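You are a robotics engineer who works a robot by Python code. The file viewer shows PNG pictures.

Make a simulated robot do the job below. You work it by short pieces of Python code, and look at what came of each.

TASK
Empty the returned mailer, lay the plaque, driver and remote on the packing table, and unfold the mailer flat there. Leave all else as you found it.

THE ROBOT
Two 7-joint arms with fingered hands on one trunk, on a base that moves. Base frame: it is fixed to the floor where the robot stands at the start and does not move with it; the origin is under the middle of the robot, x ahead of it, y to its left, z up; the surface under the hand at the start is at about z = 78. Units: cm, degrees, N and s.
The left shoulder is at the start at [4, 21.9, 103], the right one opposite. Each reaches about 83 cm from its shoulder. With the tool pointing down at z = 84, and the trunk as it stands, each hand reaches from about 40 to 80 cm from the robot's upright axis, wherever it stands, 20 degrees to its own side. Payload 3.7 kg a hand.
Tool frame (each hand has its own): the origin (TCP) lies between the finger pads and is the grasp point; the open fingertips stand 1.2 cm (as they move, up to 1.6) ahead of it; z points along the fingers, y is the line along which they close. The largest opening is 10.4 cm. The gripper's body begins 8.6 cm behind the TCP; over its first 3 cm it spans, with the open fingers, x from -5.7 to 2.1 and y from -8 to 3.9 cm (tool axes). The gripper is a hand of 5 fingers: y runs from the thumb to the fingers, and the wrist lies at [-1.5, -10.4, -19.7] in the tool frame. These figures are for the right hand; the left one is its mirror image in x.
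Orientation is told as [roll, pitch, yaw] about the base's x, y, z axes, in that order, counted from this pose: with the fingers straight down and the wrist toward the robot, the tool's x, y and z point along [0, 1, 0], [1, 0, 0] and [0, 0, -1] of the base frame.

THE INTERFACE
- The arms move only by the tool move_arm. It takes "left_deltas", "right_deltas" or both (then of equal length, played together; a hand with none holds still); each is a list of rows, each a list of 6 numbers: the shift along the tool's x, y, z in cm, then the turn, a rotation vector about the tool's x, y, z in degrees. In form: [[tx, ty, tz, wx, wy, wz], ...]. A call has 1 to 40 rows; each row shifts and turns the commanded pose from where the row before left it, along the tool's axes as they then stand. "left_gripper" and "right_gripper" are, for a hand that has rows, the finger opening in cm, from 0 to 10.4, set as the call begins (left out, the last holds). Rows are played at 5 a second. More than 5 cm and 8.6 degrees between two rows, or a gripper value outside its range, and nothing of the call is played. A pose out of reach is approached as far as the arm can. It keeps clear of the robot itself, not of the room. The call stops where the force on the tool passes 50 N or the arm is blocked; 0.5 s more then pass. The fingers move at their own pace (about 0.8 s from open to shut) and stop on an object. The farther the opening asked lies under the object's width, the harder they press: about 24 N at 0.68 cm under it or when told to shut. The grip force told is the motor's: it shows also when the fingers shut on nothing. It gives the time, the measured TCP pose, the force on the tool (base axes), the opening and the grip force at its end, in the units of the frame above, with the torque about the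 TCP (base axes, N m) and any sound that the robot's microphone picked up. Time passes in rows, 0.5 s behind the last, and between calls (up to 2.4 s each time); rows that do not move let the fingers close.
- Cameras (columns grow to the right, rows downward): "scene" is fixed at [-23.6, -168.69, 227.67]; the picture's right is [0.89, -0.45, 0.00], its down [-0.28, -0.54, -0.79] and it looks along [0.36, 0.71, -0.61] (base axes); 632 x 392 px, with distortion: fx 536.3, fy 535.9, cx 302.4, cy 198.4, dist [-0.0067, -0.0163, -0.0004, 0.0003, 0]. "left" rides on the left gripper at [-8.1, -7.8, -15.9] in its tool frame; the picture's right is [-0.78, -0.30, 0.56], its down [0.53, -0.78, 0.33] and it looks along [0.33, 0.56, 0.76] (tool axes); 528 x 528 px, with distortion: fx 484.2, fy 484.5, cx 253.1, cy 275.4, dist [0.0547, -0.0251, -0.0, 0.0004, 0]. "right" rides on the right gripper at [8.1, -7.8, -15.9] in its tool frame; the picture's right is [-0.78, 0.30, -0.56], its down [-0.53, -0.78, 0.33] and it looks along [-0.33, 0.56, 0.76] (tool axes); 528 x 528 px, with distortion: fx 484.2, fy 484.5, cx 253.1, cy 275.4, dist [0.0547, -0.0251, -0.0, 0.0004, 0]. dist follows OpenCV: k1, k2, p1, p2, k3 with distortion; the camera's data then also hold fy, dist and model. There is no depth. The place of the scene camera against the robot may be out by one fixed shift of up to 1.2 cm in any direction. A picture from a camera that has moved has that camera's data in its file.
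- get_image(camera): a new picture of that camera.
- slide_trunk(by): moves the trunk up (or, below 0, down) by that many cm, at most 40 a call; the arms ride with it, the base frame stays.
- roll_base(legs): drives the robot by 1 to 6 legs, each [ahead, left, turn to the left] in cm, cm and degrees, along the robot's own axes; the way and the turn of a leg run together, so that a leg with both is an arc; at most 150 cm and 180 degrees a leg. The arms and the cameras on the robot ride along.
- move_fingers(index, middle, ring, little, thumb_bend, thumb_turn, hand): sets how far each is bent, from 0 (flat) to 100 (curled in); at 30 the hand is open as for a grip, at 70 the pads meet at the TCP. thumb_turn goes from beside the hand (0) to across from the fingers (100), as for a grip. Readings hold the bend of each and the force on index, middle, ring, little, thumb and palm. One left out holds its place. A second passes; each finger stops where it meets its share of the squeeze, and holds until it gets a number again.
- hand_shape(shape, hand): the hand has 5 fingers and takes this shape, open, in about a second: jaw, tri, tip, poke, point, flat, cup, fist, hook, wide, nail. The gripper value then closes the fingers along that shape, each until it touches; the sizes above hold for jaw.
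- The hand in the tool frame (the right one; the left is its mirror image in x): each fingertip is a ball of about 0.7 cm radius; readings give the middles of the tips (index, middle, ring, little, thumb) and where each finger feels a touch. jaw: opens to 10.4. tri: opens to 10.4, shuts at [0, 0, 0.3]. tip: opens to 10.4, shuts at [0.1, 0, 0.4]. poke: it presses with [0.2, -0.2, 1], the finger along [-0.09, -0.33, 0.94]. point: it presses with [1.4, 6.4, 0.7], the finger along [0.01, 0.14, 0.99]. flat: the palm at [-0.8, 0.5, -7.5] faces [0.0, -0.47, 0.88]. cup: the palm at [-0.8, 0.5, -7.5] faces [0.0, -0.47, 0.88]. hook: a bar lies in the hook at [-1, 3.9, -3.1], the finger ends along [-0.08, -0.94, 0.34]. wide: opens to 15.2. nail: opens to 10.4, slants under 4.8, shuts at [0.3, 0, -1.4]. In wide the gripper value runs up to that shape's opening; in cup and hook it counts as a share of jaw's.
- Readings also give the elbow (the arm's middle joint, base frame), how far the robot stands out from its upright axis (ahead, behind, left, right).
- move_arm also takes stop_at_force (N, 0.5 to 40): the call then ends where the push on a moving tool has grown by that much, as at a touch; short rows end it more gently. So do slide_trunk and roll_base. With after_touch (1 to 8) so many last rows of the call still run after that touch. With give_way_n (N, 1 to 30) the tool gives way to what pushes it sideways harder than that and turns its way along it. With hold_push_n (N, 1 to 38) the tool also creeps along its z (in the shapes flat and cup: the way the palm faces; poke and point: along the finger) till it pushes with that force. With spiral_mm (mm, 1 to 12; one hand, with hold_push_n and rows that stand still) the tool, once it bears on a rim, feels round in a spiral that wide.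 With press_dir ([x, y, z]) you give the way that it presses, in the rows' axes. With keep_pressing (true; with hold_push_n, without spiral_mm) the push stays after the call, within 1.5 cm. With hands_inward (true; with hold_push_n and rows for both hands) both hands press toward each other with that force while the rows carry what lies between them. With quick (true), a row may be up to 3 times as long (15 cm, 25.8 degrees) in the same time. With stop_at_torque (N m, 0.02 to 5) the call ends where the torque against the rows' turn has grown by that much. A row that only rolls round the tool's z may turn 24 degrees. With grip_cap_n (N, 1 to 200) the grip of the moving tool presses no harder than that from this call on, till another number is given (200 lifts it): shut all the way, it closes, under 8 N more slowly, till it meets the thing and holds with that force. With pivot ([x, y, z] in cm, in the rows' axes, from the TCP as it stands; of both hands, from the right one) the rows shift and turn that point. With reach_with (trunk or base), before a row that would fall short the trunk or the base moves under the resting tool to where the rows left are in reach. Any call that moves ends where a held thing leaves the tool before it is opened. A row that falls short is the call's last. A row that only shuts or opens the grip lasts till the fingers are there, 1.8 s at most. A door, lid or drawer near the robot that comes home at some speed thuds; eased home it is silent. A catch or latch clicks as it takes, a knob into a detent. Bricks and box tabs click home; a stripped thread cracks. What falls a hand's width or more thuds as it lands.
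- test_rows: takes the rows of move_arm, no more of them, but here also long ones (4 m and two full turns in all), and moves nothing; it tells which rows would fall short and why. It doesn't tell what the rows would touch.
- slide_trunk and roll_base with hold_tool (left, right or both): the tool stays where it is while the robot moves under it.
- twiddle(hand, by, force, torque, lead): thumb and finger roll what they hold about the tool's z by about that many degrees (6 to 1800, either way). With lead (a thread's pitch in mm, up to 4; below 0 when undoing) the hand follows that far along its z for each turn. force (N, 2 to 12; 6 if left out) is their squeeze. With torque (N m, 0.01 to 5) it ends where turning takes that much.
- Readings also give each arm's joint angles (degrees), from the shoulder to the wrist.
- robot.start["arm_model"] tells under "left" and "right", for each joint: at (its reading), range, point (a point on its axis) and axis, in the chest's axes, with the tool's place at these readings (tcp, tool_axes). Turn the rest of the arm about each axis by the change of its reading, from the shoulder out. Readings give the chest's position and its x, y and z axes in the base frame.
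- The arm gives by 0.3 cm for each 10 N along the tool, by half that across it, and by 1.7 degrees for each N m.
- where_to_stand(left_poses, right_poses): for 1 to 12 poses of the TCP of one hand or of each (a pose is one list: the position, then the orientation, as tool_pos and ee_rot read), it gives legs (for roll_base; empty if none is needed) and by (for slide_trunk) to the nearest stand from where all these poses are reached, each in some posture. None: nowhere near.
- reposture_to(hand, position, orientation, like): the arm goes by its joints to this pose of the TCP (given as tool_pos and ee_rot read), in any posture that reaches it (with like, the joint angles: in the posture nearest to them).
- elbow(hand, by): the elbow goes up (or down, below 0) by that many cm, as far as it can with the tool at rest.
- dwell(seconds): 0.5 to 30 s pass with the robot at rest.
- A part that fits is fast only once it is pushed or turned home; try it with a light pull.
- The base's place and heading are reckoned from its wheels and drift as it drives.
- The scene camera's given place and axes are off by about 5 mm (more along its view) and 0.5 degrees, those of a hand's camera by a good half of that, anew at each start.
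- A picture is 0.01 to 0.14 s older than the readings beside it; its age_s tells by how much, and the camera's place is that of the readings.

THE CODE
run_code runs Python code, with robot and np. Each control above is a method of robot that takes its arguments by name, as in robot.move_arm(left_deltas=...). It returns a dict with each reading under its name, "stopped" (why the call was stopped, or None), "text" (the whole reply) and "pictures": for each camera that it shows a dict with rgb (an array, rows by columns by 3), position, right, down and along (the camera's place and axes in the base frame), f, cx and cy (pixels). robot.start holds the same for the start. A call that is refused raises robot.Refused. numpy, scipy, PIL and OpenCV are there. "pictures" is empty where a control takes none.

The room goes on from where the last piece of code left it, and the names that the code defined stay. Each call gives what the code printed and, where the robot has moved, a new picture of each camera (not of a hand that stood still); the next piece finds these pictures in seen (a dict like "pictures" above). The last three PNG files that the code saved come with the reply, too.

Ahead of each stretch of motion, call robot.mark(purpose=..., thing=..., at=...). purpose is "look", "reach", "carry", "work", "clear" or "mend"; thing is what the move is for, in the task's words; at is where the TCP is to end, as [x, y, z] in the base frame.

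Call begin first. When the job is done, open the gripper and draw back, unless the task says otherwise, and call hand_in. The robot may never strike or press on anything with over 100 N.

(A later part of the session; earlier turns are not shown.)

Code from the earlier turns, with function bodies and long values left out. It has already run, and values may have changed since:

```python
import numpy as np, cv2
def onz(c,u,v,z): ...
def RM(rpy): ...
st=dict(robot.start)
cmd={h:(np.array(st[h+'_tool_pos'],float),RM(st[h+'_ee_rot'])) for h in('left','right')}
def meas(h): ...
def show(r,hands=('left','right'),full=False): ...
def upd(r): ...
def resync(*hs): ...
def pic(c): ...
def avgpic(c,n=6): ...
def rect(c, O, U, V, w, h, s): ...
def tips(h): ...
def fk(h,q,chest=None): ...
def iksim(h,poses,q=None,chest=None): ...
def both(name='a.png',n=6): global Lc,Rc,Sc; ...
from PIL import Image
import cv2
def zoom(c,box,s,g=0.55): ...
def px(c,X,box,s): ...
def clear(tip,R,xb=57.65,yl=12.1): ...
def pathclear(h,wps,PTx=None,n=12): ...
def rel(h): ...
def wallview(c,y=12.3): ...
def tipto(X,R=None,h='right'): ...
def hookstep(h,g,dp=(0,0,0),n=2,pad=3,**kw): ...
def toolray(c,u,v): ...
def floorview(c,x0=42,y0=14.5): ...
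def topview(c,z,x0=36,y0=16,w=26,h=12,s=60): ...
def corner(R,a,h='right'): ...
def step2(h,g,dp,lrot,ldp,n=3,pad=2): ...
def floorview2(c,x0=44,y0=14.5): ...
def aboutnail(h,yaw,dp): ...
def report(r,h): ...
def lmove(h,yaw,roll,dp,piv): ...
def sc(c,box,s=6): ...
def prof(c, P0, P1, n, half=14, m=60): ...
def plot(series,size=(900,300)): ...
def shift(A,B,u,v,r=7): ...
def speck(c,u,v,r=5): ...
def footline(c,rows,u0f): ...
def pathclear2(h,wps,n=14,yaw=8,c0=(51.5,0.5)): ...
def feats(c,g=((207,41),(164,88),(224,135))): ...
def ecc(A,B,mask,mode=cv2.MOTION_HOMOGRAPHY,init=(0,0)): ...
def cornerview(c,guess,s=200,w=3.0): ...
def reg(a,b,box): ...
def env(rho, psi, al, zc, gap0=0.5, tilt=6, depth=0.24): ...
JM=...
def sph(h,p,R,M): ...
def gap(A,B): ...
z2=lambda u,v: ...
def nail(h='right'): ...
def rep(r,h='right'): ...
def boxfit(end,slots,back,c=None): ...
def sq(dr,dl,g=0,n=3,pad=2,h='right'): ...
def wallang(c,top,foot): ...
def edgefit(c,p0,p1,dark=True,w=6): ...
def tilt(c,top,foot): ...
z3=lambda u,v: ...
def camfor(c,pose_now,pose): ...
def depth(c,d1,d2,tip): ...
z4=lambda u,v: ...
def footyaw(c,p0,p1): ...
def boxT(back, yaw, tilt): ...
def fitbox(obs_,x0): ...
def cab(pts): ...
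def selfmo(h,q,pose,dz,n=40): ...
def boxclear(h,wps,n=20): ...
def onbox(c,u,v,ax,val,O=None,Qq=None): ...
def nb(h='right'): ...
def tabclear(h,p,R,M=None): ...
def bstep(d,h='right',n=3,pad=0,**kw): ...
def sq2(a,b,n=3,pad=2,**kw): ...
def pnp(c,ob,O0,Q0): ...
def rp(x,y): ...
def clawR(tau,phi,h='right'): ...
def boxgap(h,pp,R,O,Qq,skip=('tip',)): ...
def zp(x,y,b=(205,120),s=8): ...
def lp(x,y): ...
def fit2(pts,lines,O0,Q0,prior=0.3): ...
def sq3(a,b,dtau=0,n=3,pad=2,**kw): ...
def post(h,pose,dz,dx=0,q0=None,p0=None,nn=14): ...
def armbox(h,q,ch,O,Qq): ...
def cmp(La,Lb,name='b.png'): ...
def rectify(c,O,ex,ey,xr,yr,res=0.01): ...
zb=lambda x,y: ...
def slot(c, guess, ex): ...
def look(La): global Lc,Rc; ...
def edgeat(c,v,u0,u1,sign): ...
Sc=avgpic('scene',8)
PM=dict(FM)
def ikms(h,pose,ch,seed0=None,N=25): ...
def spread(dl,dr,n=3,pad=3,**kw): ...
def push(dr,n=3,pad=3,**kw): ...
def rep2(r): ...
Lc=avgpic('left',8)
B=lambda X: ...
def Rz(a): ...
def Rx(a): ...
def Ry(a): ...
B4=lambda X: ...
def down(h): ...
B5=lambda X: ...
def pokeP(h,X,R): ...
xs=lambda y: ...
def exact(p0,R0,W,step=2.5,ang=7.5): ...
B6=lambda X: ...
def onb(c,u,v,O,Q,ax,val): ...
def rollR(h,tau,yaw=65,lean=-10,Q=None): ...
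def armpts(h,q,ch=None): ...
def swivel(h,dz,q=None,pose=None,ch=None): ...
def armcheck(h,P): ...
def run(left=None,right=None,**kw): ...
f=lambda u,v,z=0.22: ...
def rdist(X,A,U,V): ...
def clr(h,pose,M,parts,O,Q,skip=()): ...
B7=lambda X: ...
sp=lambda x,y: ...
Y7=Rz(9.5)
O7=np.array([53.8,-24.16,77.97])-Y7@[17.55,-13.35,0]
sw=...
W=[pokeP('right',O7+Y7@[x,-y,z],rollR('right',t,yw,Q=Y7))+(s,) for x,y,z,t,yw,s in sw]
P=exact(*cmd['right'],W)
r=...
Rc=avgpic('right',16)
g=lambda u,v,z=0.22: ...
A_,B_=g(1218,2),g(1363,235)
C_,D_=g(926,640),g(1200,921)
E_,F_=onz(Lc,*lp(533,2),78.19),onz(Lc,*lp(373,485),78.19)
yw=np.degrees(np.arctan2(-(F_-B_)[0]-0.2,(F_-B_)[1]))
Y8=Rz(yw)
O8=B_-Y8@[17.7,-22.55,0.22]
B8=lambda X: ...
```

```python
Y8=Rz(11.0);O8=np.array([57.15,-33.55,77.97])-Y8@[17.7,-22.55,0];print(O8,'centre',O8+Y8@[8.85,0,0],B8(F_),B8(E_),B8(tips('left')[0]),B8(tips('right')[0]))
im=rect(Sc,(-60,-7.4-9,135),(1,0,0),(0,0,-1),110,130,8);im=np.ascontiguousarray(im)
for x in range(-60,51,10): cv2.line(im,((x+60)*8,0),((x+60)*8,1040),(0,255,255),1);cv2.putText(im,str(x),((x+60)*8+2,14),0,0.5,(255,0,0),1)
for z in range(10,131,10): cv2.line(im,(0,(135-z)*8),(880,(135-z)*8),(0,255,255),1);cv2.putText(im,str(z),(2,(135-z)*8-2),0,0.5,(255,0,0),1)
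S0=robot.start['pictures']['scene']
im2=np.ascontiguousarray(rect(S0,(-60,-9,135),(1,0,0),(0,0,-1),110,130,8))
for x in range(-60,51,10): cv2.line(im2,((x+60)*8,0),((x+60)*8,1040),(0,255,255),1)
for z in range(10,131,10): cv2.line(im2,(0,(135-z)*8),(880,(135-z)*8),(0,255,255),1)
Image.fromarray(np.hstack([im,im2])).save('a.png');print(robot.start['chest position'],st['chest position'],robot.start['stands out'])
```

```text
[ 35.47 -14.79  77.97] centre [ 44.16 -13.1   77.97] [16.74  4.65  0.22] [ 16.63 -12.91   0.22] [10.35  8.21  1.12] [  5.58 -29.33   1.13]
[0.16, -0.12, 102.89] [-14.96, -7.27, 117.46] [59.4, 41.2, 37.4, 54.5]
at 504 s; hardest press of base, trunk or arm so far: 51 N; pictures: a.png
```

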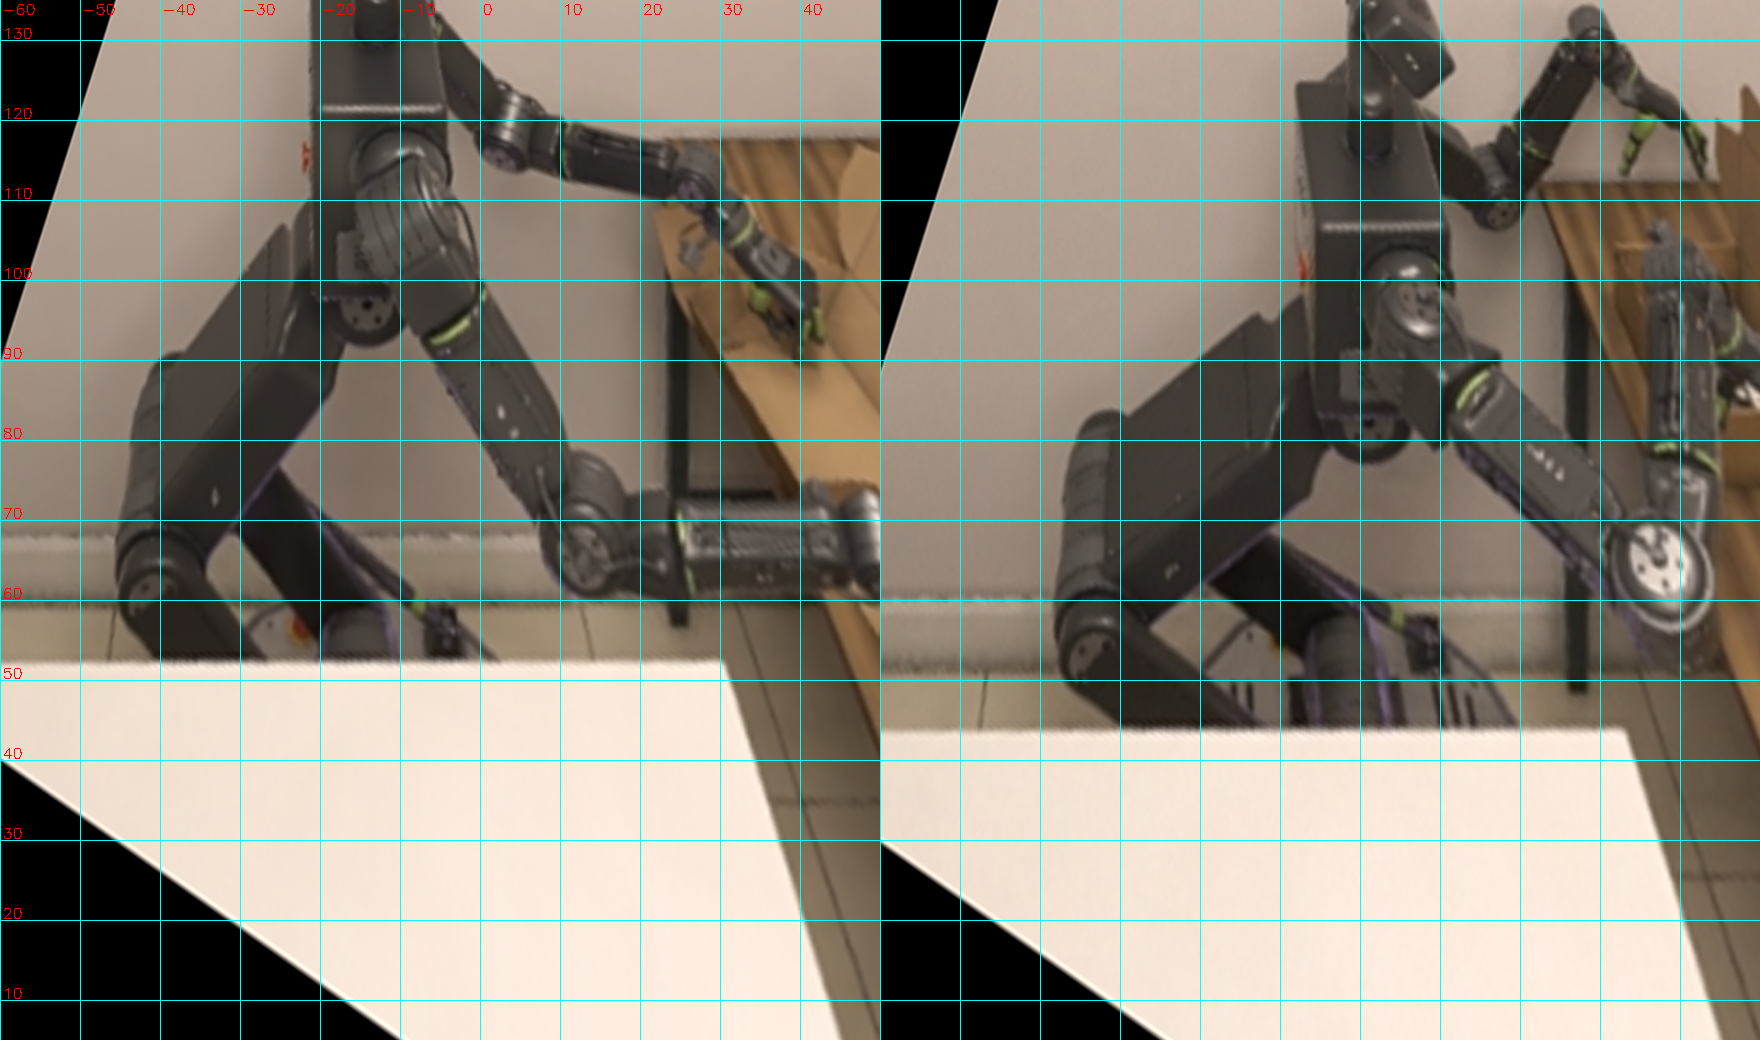

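```python
RRj=Y8@RM([0,0,4])@np.eye(3);RRj=Y8@Rx(4)@RM([0,0,0])
pr=O8+Y8@[8.0,-22.55,1.3]
robot.mark(purpose='reach',thing='ridge of the right side flap',at=pr.round(1).tolist())
W=[(cmd['right'][0]+[0,0.5,2.2],None,3),(pr+[0,-1,2.8],RRj,3.5)]
P=exact(*cmd['right'],W)
parts8={'front':((0.1,-13,0),(0,26,0),(-1.1,0,9)),'back':((17.6,-13,0),(0,26,0),(4.9,0,7.6)),'lid':((22.5,-20.3,7.6),(0,40.6,0),(9.3,0,14.3)),'lflap':((31.8,-11.5,21.9),(0,23,0),(4,0,6.3)),
 'earLF':((0.1,13,0.3),(8.3,1.8,1.1),(-1.1,0,8.6)),'earLB':((17.6,13,0.3),(-6.3,2.9,4.2),(4.8,0,7.3)),'earRF':((0.1,-13,0.3),(8.2,-2.5,1.1),(-1.1,0,8.6)),'earRB':((17.6,-13,0.3),(-6.0,-4.5,3.9),(4.8,0,7.3))}
JO=dict(JM);JO.update({'i':((0.6,5.9,0.3),0.7),'m':((-1.1,5.9,0.4),0.7),'r':((-2.8,6,0),0.7),'l':((-4.3,5.7,-1.9),0.7),'t':((0,-6,0.2),0.7),'iP':((1,5.3,-4.4),0.95),'lP':((-4.6,4.4,-5.5),0.9),'tI':((0,-6.3,-2.5),1),'tM':((0.3,-6,-6),1.3)})
print(len(P),min(clr('right',p,PM,parts8,O8,Y8) for p in P),clr('right',P[-1],JO,parts8,O8,Y8),clr('right',(pr,RRj),JO,parts8,O8,Y8))
r=run(right=P)
if r and not r['stopped']:
    r=robot.hand_shape(shape='jaw',hand='right');upd(r);show(r,('right',))
both('a.png')
```

```text
5 (4.9, 'iP', 'earRB') (4.4, 'iP', 'earRB') (3.3, 'iP', 'earRB')
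right wall/cabinet/table clearance of arm axis, err (np.float64(68.7), 11.8, np.float64(21.6), np.float64(0.0))
t 505.6 stopped None
left pos [44.22, -4.35, 79.4] rot [6.9, -7.5, -39.2] F [-3.4, -0.6, 10.3] T [-0.06, 0.0, -0.04] open 0.02 grip 0.2 ff [10.1, 0.0, 0.0, 0.0, 0.1, 0.1]
   q [36.6, 10.7, -38.2, 78.5, 26.4, -57.4, -4.9] elbow [9.12, 19.32, 93.27]
right pos [47.47, -36.55, 81.5] rot [2.5, 0.2, 10.7] F [1.0, -0.3, 0.2] T [0.0, 0.0, 0.03] open 0.03 grip 0.1 ff [0.0, 0.0, 0.1, 0.0, 0.1, 0.0]
   q [38.1, 12.1, 3.6, 68.7, 21.4, -73.5, -18.3] elbow [9.69, -36.33, 94.27]
    left_touch: [[-0.51, 0.64, 1.13], -, -, -, -] | right joints allow a turn about the tool's z of: [110.0, -50.0] | hardest press of base, trunk or arm so far: 51 N | stops so far: 3, the hardest at 52 N
t 506.5 stopped None
right pos [47.44, -36.59, 81.47] rot [2.5, 0.1, 10.8] F [0.2, 0.0, -0.7] T [0.0, 0.01, 0.0] open 9.58 grip 0.1 ff [0.1, 0.0, 0.1, 0.1, 0.1, 0.1]
   q [37.9, 12.1, 3.7, 69.0, 21.5, -73.5, -18.4] elbow [9.34, -36.1, 94.37]
    left_touch: [[-0.49, 0.48, 1.11], -, -, -, -] | hardest press of base, trunk or arm so far: 51 N | stops so far: 3, the hardest at 52 N
at 507 s; hardest press of base, trunk or arm so far: 51 N; pictures: scene, right, a.png
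```

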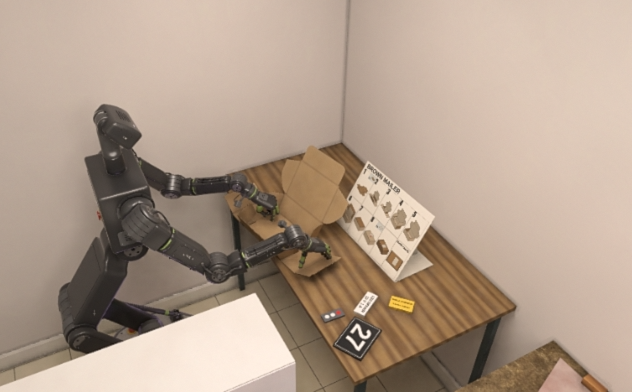

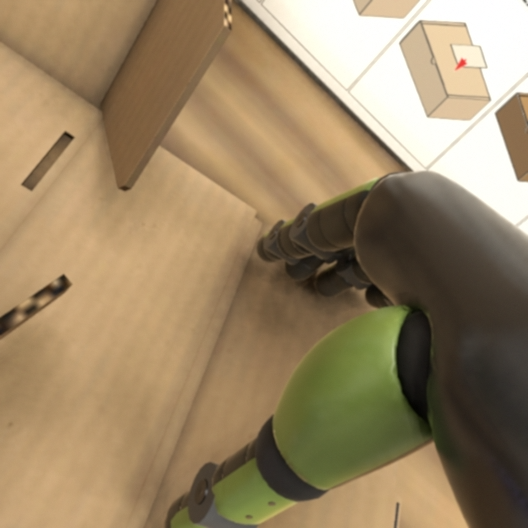

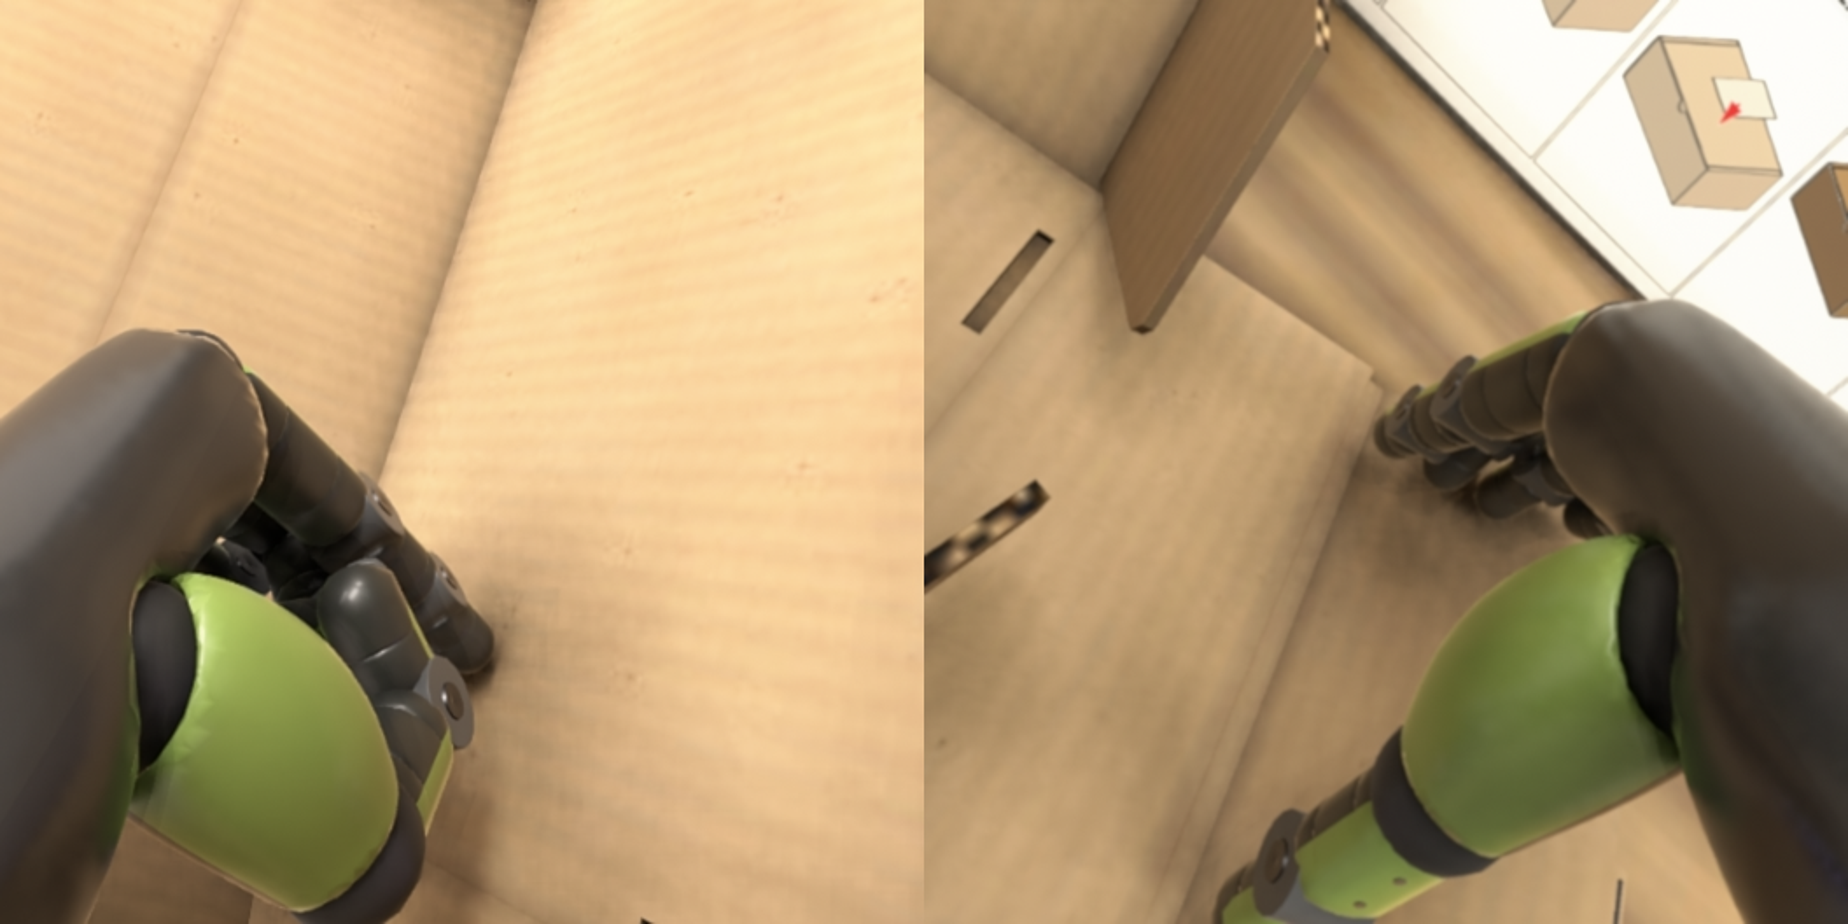

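```python
c1=[B8(onz(Rc,*rp(u,v),78.39)) for u,v in ((1370,378),(1160,905))];c2=[B8(onz(Rc,*rp(u,v),78.22)) for u,v in ((1380,395),(1190,880))]
print(c1,c2,'corner',B8(onz(Rc,*rp(1102,190),78.19)),B8(onz(Rc,*rp(926,76),78.19)),[B8(t) for t in tips('right')])
yc=(c1[0][1]+c1[1][1])/2
pr=O8+Y8@[8.3,yc+0.15,1.75]
r=run(right=exact(*cmd['right'],[(pr,RRj,1.3)]),right_gripper=8.0)
robot.mark(purpose='work',thing='ridge of the right side flap, to press it flat',at=(pr-[0,0,0.6]).round(1).tolist())
r=robot.move_arm(right_deltas=[[0]*6]*8,hold_push_n=30,press_dir=down('right'));upd(r);resync('right');show(r);print([B8(t) for t in tips('right')])
Rc=avgpic('right',12);Image.fromarray(zoom(Rc,(60,140,330,528),3,0.8)).save('a.png')
```

```text
[array([ 17.14, -22.8 ,   0.42]), array([  1.7 , -22.89,   0.42])] [array([ 16.94, -23.38,   0.25]), array([  2.36, -23.37,   0.25])] corner [ 17.38 -13.47   0.22] [17.14 -8.6   0.22] [array([ 12.7 , -23.27,   3.  ]), array([ 12.74, -24.76,   2.99]), array([ 12.58, -26.37,   3.2 ]), array([ 12.21, -28.08,   4.7 ]), array([  2.02, -23.55,   3.16])]
right wall/cabinet/table clearance of arm axis, err (np.float64(68.8), 16.4, np.float64(20.4), np.float64(0.001))
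t 507.6 stopped None
left pos [44.37, -4.46, 79.42] rot [7.0, -7.6, -39.1] F [3.3, -2.6, 8.5] T [-0.07, -0.03, 0.0] open 0.02 grip 0.0 ff [8.5, 0.1, 0.0, 0.0, 0.1, 0.0]
   q [36.7, 10.6, -38.2, 78.2, 26.3, -57.0, -5.0] elbow [9.32, 18.85, 93.31]
right pos [47.92, -35.79, 79.63] rot [2.2, -0.2, 10.7] F [2.7, -0.9, 7.2] T [0.0, -0.28, 0.06] open 3.77 grip 12.9 ff [2.8, 4.1, 0.0, 0.1, 1.4, 0.0]
   q [37.5, 13.0, -0.2, 66.1, 23.2, -68.7, -16.6] elbow [9.04, -36.31, 94.39]
    left_touch: [[-0.43, 0.4, 1.11], -, -, -, -] | right_touch: [[0.76, 3.4, 1.27], [-1.53, 4.47, 1.12], -, -, [0.26, -1.9, 1.34]] | right joints allow a turn about the tool's z of: [100.0, -50.0] | hardest press of base, trunk or arm so far: 51 N | stops so far: 3, the hardest at 52 N
t 508.3 stopped stopped in row 1 (right hand): the held thing left the tool; the commanded pose is now the measured one
left pos [44.25, -4.37, 79.13] rot [6.9, -7.3, -39.0] F [0.0, -1.9, 6.0] T [-0.01, 0.07, 0.02] open 0.02 grip 0.1 ff [6.6, 0.0, 0.0, 0.0, 0.1, 0.1]
   q [36.7, 10.6, -38.2, 78.0, 26.2, -57.1, -5.0] elbow [9.23, 19.08, 93.3]
right pos [48.13, -35.66, 79.68] rot [2.3, -0.8, 10.5] F [-0.8, 1.1, 2.9] T [0.0, -0.14, 0.01] open 8.11 grip 0.0 ff [0.0, 3.1, 0.0, 0.0, 0.0, 0.0]
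   q [37.2, 13.0, -0.1, 66.6, 23.3, -68.3, -16.5] elbow [9.11, -36.42, 94.07]
    left_touch: [[-0.78, -0.98, 0.57], -, -, -, -] | right_touch: [-, [-1.55, 4.56, 1.2], -, -, -] | right joints allow a turn about the tool's z of: [100.0, -50.0] | hardest press of base, trunk or arm so far: 51 N | stops so far: 3, the hardest at 52 N | stopped in row 1 (right hand): the held thing left the tool; the commanded pose is now the measured one
[array([ 13.27, -22.32,   1.4 ]), array([ 12.95, -24.1 ,   1.32]), array([ 13.13, -25.79,   1.69]), array([ 12.96, -27.13,   3.03]), array([  2.94, -22.86,   1.48])]
at 508 s; hardest press of base, trunk or arm so far: 51 N; pictures: scene, right, a.png
```

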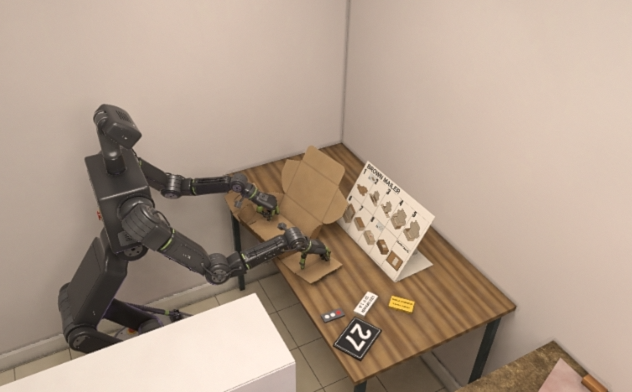

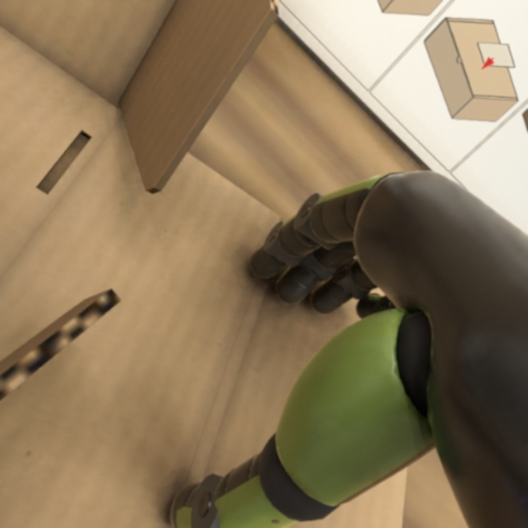

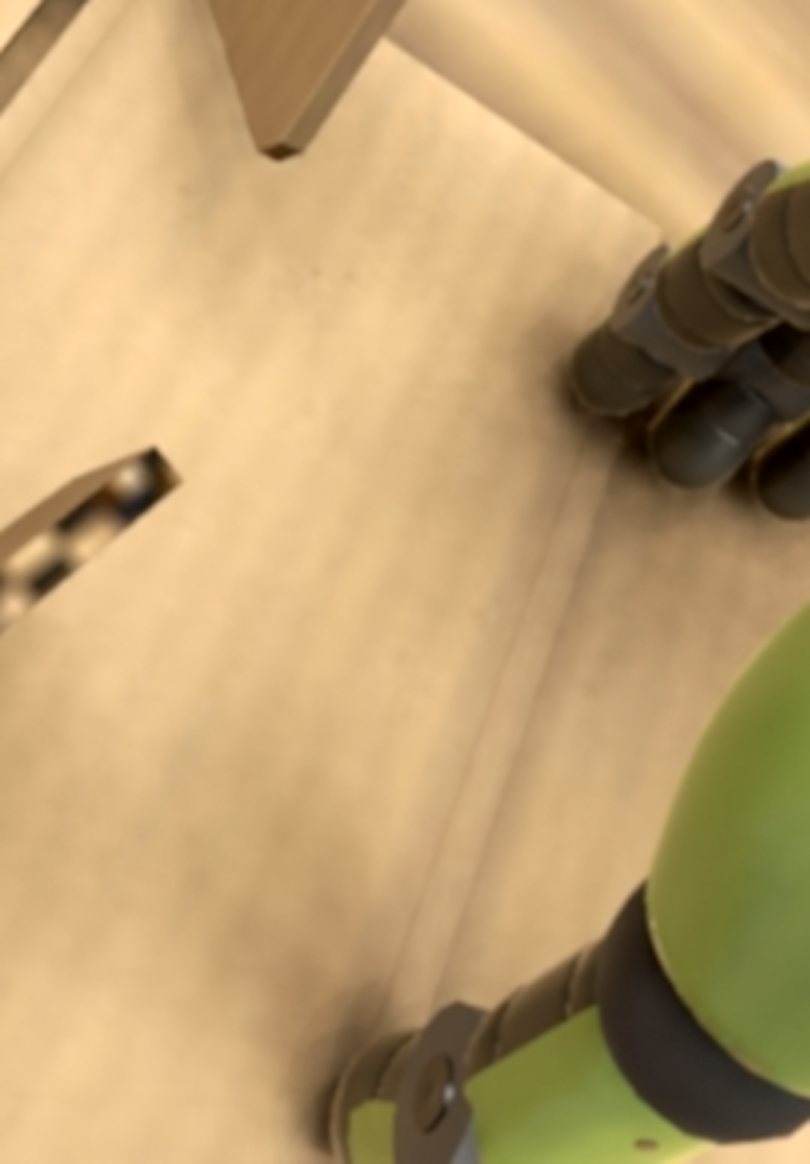

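```python
r=robot.move_arm(right_deltas=[[0]*6]*8,hold_push_n=32,press_dir=down('right'));upd(r);resync('right');show(r);print([B8(t) for t in tips('right')])
def touches(h,Bf):
    p,R=meas(h);return [(i,st[h+'_finger forces'][i],Bf(p+R@np.array(t)).tolist()) for i,t in enumerate(st.get(h+'_touch') or []) if t is not None and st[h+'_finger forces'][i]>0.25]
print(touches('right',B8))
Rc=avgpic('right',12);Image.fromarray(zoom(Rc,(60,140,330,528),3,0.8)).save('a.png')
```

```text
t 510.4 stopped None
left pos [44.02, -4.14, 79.19] rot [7.0, -7.5, -39.0] F [-0.4, -0.6, 10.4] T [0.04, 0.08, 0.01] open 0.02 grip 0.1 ff [10.1, 0.0, 0.0, 0.0, 0.0, 0.0]
   q [36.7, 10.5, -38.3, 77.4, 26.3, -56.7, -5.2] elbow [9.29, 18.85, 93.17]
right pos [48.29, -35.56, 79.35] rot [1.8, -1.3, 10.6] F [-6.1, 0.6, 32.6] T [-0.25, 0.41, 0.07] open 7.97 grip 0.1 ff [0.0, 14.0, 0.0, 0.0, 18.4, 0.0]
   q [37.9, 12.8, -0.4, 63.9, 23.2, -66.1, -17.2] elbow [9.14, -36.21, 93.96]
    left_touch: [[-0.69, -0.8, 0.66], -, -, -, -] | right_touch: [-, [-1.46, 4.76, 1.15], -, -, [0.05, -5.64, 1.05]] | right joints allow a turn about the tool's z of: [100.0, -40.0] | hardest press of base, trunk or arm so far: 51 N | stops so far: 3, the hardest at 52 N
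[array([ 13.29, -22.25,   1.08]), array([ 13.39, -23.98,   1.02]), array([ 13.31, -25.71,   1.43]), array([ 13.25, -27.09,   2.78]), array([  3.46, -22.84,   1.08])]
[(1, 14.0, [13.4, -24.29, 0.29]), (4, 18.4, [3.01, -22.71, 0.2])]
at 510 s; hardest press of base, trunk or arm so far: 51 N; pictures: scene, left, a.png
```

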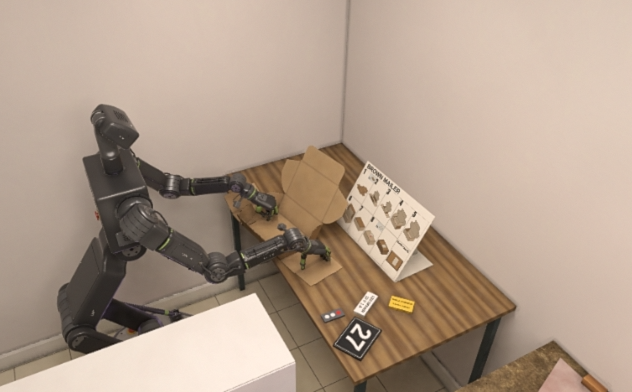

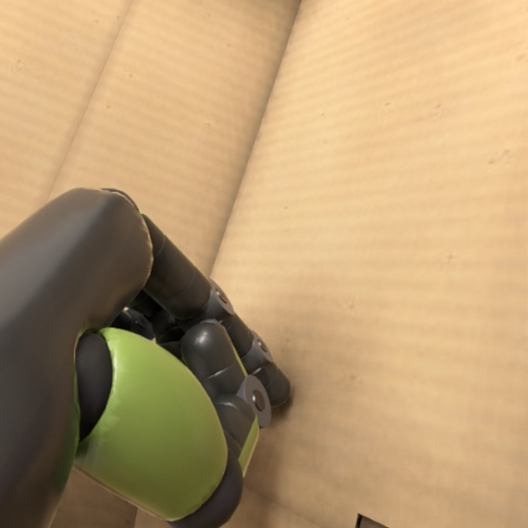

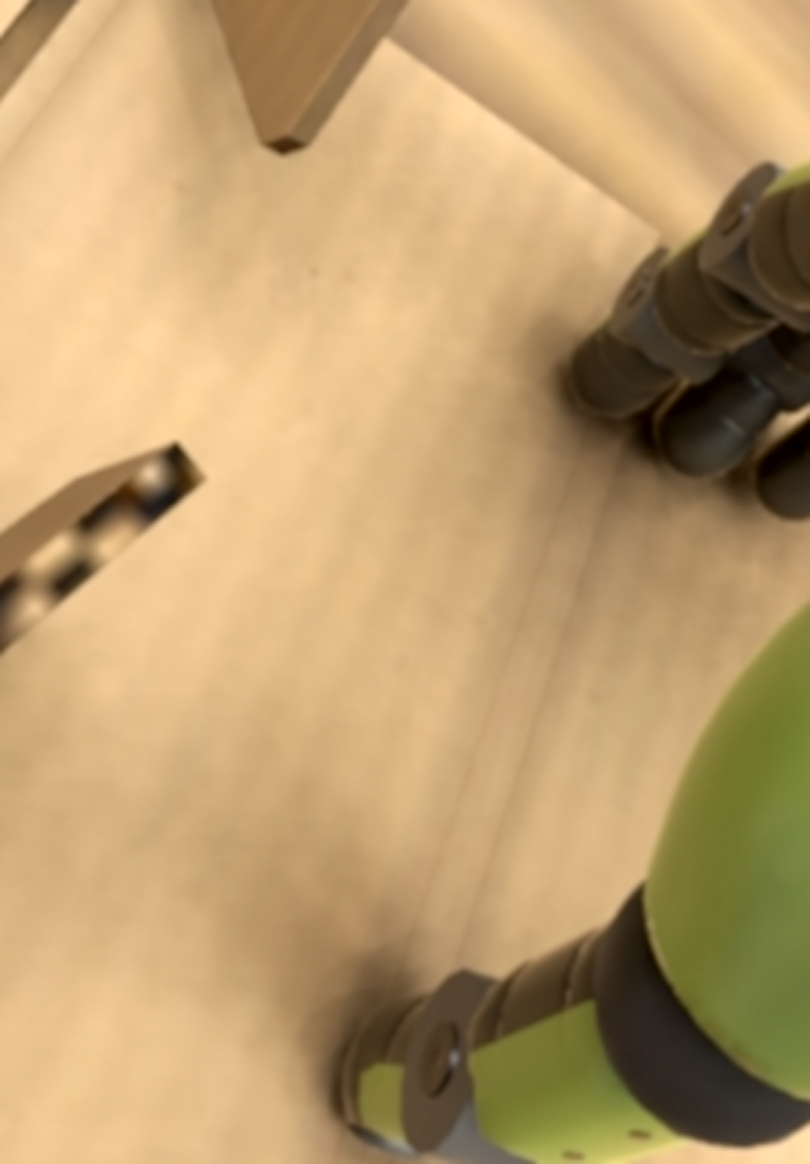

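```python
Y9=Rz(11.5);O9=O8+Y8@[-0.1,-0.35,0];B9=lambda X:(Y9.T@(np.array(X)-O9)).round(2);C9=O9+Y9@[8.85,0,0];print(C9)
def frame(c,th): Q=Rz(th);return np.array([c[0],c[1],77.97])-Q@[8.85,0,0],Q
from shapely.geometry import Polygon
```

```text
[ 44.11 -13.39  77.97]
Traceback (most recent call last):
  File "code334", line 3, in <module>
    from shapely.geometry import Polygon
ModuleNotFoundError: No module named 'shapely'
at 510 s; hardest press of base, trunk or arm so far: 51 N; pictures: none, as the robot has not moved
```

```python
def edgepts(poly,s=0.4):
    poly=np.array(poly,float);return np.vstack([np.linspace(a,b,max(2,int(np.linalg.norm(b-a)/s))) for a,b in zip(poly,np.roll(poly,-1,0))])
def pdist(A,Bp):
    a=edgepts(A);c=np.array(Bp,np.float32).reshape(-1,1,2)
    return round(min(-cv2.pointPolygonTest(c,(float(x),float(y)),True) for x,y in a),1)
OB={'printer':[(64.5,5.5),(78,6.2),(77.5,18),(63.9,17.3)],'card':[(70.1,-15.5),(73,-58),(92,-56.6),(89,-14.2)],'goods':[(38,-58),(61,-57.8),(61,-85),(36,-85)]}
strip=[(0,-22.6),(0.5,-31.75),(17.2,-31.75),(17.7,-22.6),(17.7,22.6),(17.2,31.75),(0.5,31.75),(0,22.6)]
def place(poly,c,th): O,Q=frame(c,th);return (np.array(poly)@Q[:2,:2].T+O[:2])
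def track(keys,dth=4.5,dc=1.6):
    out=[]
    for (t0,c0),(t1,c1) in zip(keys[:-1],keys[1:]):
        n=int(np.ceil(max(abs(t1-t0)/dth,np.linalg.norm(np.subtract(c1,c0))/dc)))
        out+=[(t0+(t1-t0)*i/n,np.add(c0,np.subtract(c1,c0)*i/n)) for i in range(1,n+1)]
    return out
keys=[(11.5,C9[:2]),(-10,(41,-17.5)),(-30,(39.5,-20)),(-56,(39.5,-20)),(-70,(41,-14.5)),(-80,(43,-10.3))]
TR=track(keys);print(len(TR))
rho=45;bL=np.array([9.3,25.4,1.2]);RbL=RM([0,0,rho])
J8=dict(JO);J8.update({'i':((0.6,4.8,0.5),0.7),'m':((-1.1,4.8,0.5),0.7),'r':((-2.8,4.8,0.1),0.7),'t':((0,-5,0.4),0.7)})
print({k:v[0].round(1).tolist() for k,v in sph('left',bL,RbL,J8).items() if k in 'imrt' or k in('cam','wrist')},clr('left',(bL,RbL),J8,parts8,np.zeros(3),np.eye(3)))
ch=(np.array(st['chest position'])+[17.5,0,0],np.array(st['chest axes']).T)
hovL=(O9+Y9@(bL+[0,0,3]),Y9@RbL)
Ppre=exact(*cmd['left'],[(O9+Y9@[9.5,9,12],Y9@RM([0,-5,-25])),(O9+Y9@[9,22,12],Y9@RM([0,-5,0])),hovL],3.5)
q=iksim('left',Ppre)[-1];print('left hover',q[0].round(),q[1].round(),q[2])
q=iksim('left',[hovL]*5,q[0],ch)[-1];print(' after base',q[0].round(),q[1].round(),q[2])
wR=(np.array([41,-20,94.]),RM([0,0,10]));qR=iksim('right',exact(*cmd['right'],[wR]))[-1];qR=iksim('right',[wR]*5,qR[0],ch)[-1];print('right wait',qR[0].round(),qR[1].round(),qR[2])
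q=q[0]
for th,c in TR[::2]+TR[-1:]:
    O,Q=frame(c,th);pL=(O+Q@bL,Q@RbL);o=iksim('left',[pL]*3,q,ch)[-1];q=o[0]
    AR=armpts('right',qR[0],ch)
    print(round(th),{k:pdist(place(strip,c,th),v) for k,v in OB.items()},'L',q.round(),o[1].round(),round(o[2],3),'R',clr('right',wR,JM,parts8,O,Q),gap(sph('left',*pL,J8),sph('right',*wR,JM))[0][0],round(min(rdist(Q.T@(a-O),*pp) for a in AR for pp in parts8.values()),1))
```

```text
23
{'i': [13.1, 28.4, 0.7], 'm': [11.9, 29.6, 0.7], 'r': [10.7, 30.8, 1.1], 't': [5.8, 21.9, 0.8], 'wrist': [0.9, 19.1, 20.9], 'cam': [9.5, 14.2, 17.1]} (4.6, 'cam', 'earLF')
left hover [  33.    2.  -23.   84.  -23. -104.   69.] [ 7. 15. 92.] 9.966332504115301e-06
 after base [  -0.  -10.  -16.  123.  -47. -106.   51.] [ 8.  9. 86.] 1.2554497233613691e-05
right wait [  40.   37.  -44.  137.   33. -103.   52.] [ 23. -47.  99.] 0.00016436862641627098
7 {'printer': 14.5, 'card': 16.3, 'goods': 11.2} L [ -1.  -9. -16. 118. -43. -99.  53.] [ 7.  9. 86.] 0.0 R (8.0, 't', 'front') 13.4 21.9
-1 {'printer': 12.6, 'card': 19.0, 'goods': 10.1} L [  2.  -7. -17. 115. -38. -96.  48.] [ 9. 10. 86.] 0.0 R (9.4, 't', 'front') 13.2 20.6
-10 {'printer': 9.4, 'card': 19.5, 'goods': 7.7} L [  6.  -7. -18. 111. -33. -93.  43.] [11. 10. 87.] 0.0 R (10.6, 'tI', 'front') 11.3 19.7
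-18 {'printer': 6.2, 'card': 18.5, 'goods': 6.7} L [ 10.  -6. -18. 106. -28. -90.  39.] [13. 11. 87.] 0.0 R (11.1, 'tI', 'front') 9.8 18.9
-26 {'printer': 3.3, 'card': 16.6, 'goods': 7.8} L [ 14.  -6. -19. 101. -24. -87.  35.] [16. 11. 88.] 0.0 R (11.4, 'tI', 'front') 8.2 18.0
-34 {'printer': 3.4, 'card': 13.9, 'goods': 11.9} L [ 19.  -6. -20.  94. -18. -83.  30.] [18. 11. 89.] 0.0 R (11.6, 't', 'front') 7.0 16.8
-43 {'printer': 3.9, 'card': 10.5, 'goods': 16.3} L [ 25.  -6. -21.  86. -12. -78.  24.] [21. 10. 90.] 0.0 R (11.5, 'l', 'lid') 6.5 15.4
-52 {'printer': 3.7, 'card': 6.8, 'goods': 20.1} L [ 31.  -7. -22.  77.  -6. -73.  18.] [24. 10. 92.] 0.0 R (11.5, 'l', 'lid') 6.1 13.0
-60 {'printer': 1.7, 'card': 4.1, 'goods': 24.1} L [ 36.  -7. -22.  68.   1. -68.  11.] [26. 10. 93.] 0.0 R (10.8, 'l', 'lid') 6.9 9.9
-66 {'printer': 1.2, 'card': 2.8, 'goods': 28.7} L [ 41.  -6. -22.  60.   9. -64.   2.] [28. 10. 95.] 0.0 R (8.9, 'l', 'lid') 8.7 7.0
-73 {'printer': 1.8, 'card': 1.8, 'goods': 33.1} L [ 47.  -6. -22.  50.  17. -60.  -8.] [30. 10. 98.] 0.001 R (6.9, 'l', 'lid') 10.6 4.6
-80 {'printer': 2.5, 'card': 1.2, 'goods': 37.3} L [ 54.  -7. -22.  36.  25. -55. -20.] [ 33.  10. 101.] 0.0 R (4.6, 'l', 'lid') 12.6 5.0
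-80 {'printer': 2.5, 'card': 1.2, 'goods': 37.3} L [ 54.  -7. -22.  36.  25. -55. -20.] [ 33.  10. 101.] 0.0 R (4.6, 'l', 'lid') 12.6 5.0
at 510 s; hardest press of base, trunk or arm so far: 51 N; pictures: none, as the robot has not moved
```

```python
PL=exact(*cmd['left'],[(O9+Y9@[10,8.5,5],None,4),(O9+Y9@[9.5,9.5,12.3],Y9@RM([0,-7,-30]),3.8),(O9+Y9@[9,16,13],Y9@RM([0,-10,-20]),3.5),(O9+Y9@[9,23,9],Y9@RM([0,-12,-8]),4)])
PR=exact(*cmd['right'],[(cmd['right'][0]+[-0.3,0,1.2],None,1.5),(np.array([45.,-34,88]),None,3.5),(np.array([44.,-31,93]),RM([0,0,10]),3)])
print(len(PL),len(PR),min(clr('left',p,PM,parts8,O9,Y9) for p in PL),min(clr('right',p,J8,parts8,O9,Y9) for p in PR),clr('left',PL[-1],JO,parts8,O9,Y9))
robot.mark(purpose='reach',thing='left side flap of the mailer',at=(O9+Y9@bL).round(1).tolist())
r=run(left=PL,right=PR,right_gripper=8.0)
if r and not r['stopped']:
    r=robot.hand_shape(shape='jaw',hand='left');upd(r);print(r['left_opening'],r['left_force'])
both('a.png',10);Image.fromarray(zoom(Sc,(210,130,380,300),6,0.8)).save('b.png')
```

```text
9 6 (1.9, 'tM', 'earLF') (2.8, 'i', 'earRB') (4.9, 'i', 'earLB')
left wall/cabinet/table clearance of arm axis, err (np.float64(15.9), 58.5, np.float64(22.8), np.float64(0.0))
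right wall/cabinet/table clearance of arm axis, err (np.float64(68.5), 16.5, np.float64(21.2), np.float64(0.0))
t 513.4 stopped None
left pos [39.74, 9.16, 86.2] rot [0.3, -11.5, 3.4] F [-0.2, 0.0, -0.1] T [-0.03, 0.0, 0.0] open 0.02 grip 0.0 ff [0.1, 0.0, 0.0, 0.1, 0.0, 0.1]
   q [26.1, 23.2, -30.6, 108.6, 4.2, -79.5, 38.8] elbow [3.97, 25.86, 91.56]
right pos [43.87, -31.38, 90.86] rot [0.7, 0.9, 10.0] F [0.1, 0.6, 0.5] T [0.02, 0.0, -0.01] open 8.08 grip 0.2 ff [0.0, 0.0, 0.1, 0.0, 0.1, 0.1]
   q [38.7, 12.9, -4.3, 90.0, 19.9, -91.6, -3.7] elbow [9.48, -36.18, 94.58]
    left joints allow a turn about the tool's z of: [220.0, -90.0] | right joints allow a turn about the tool's z of: [130.0, -90.0] | hardest press of base, trunk or arm so far: 51 N | stops so far: 3, the hardest at 52 N
9.59 [0.1, 0.7, -0.4]
at 514 s; hardest press of base, trunk or arm so far: 51 N; pictures: scene, right, left, a.png, b.png
```

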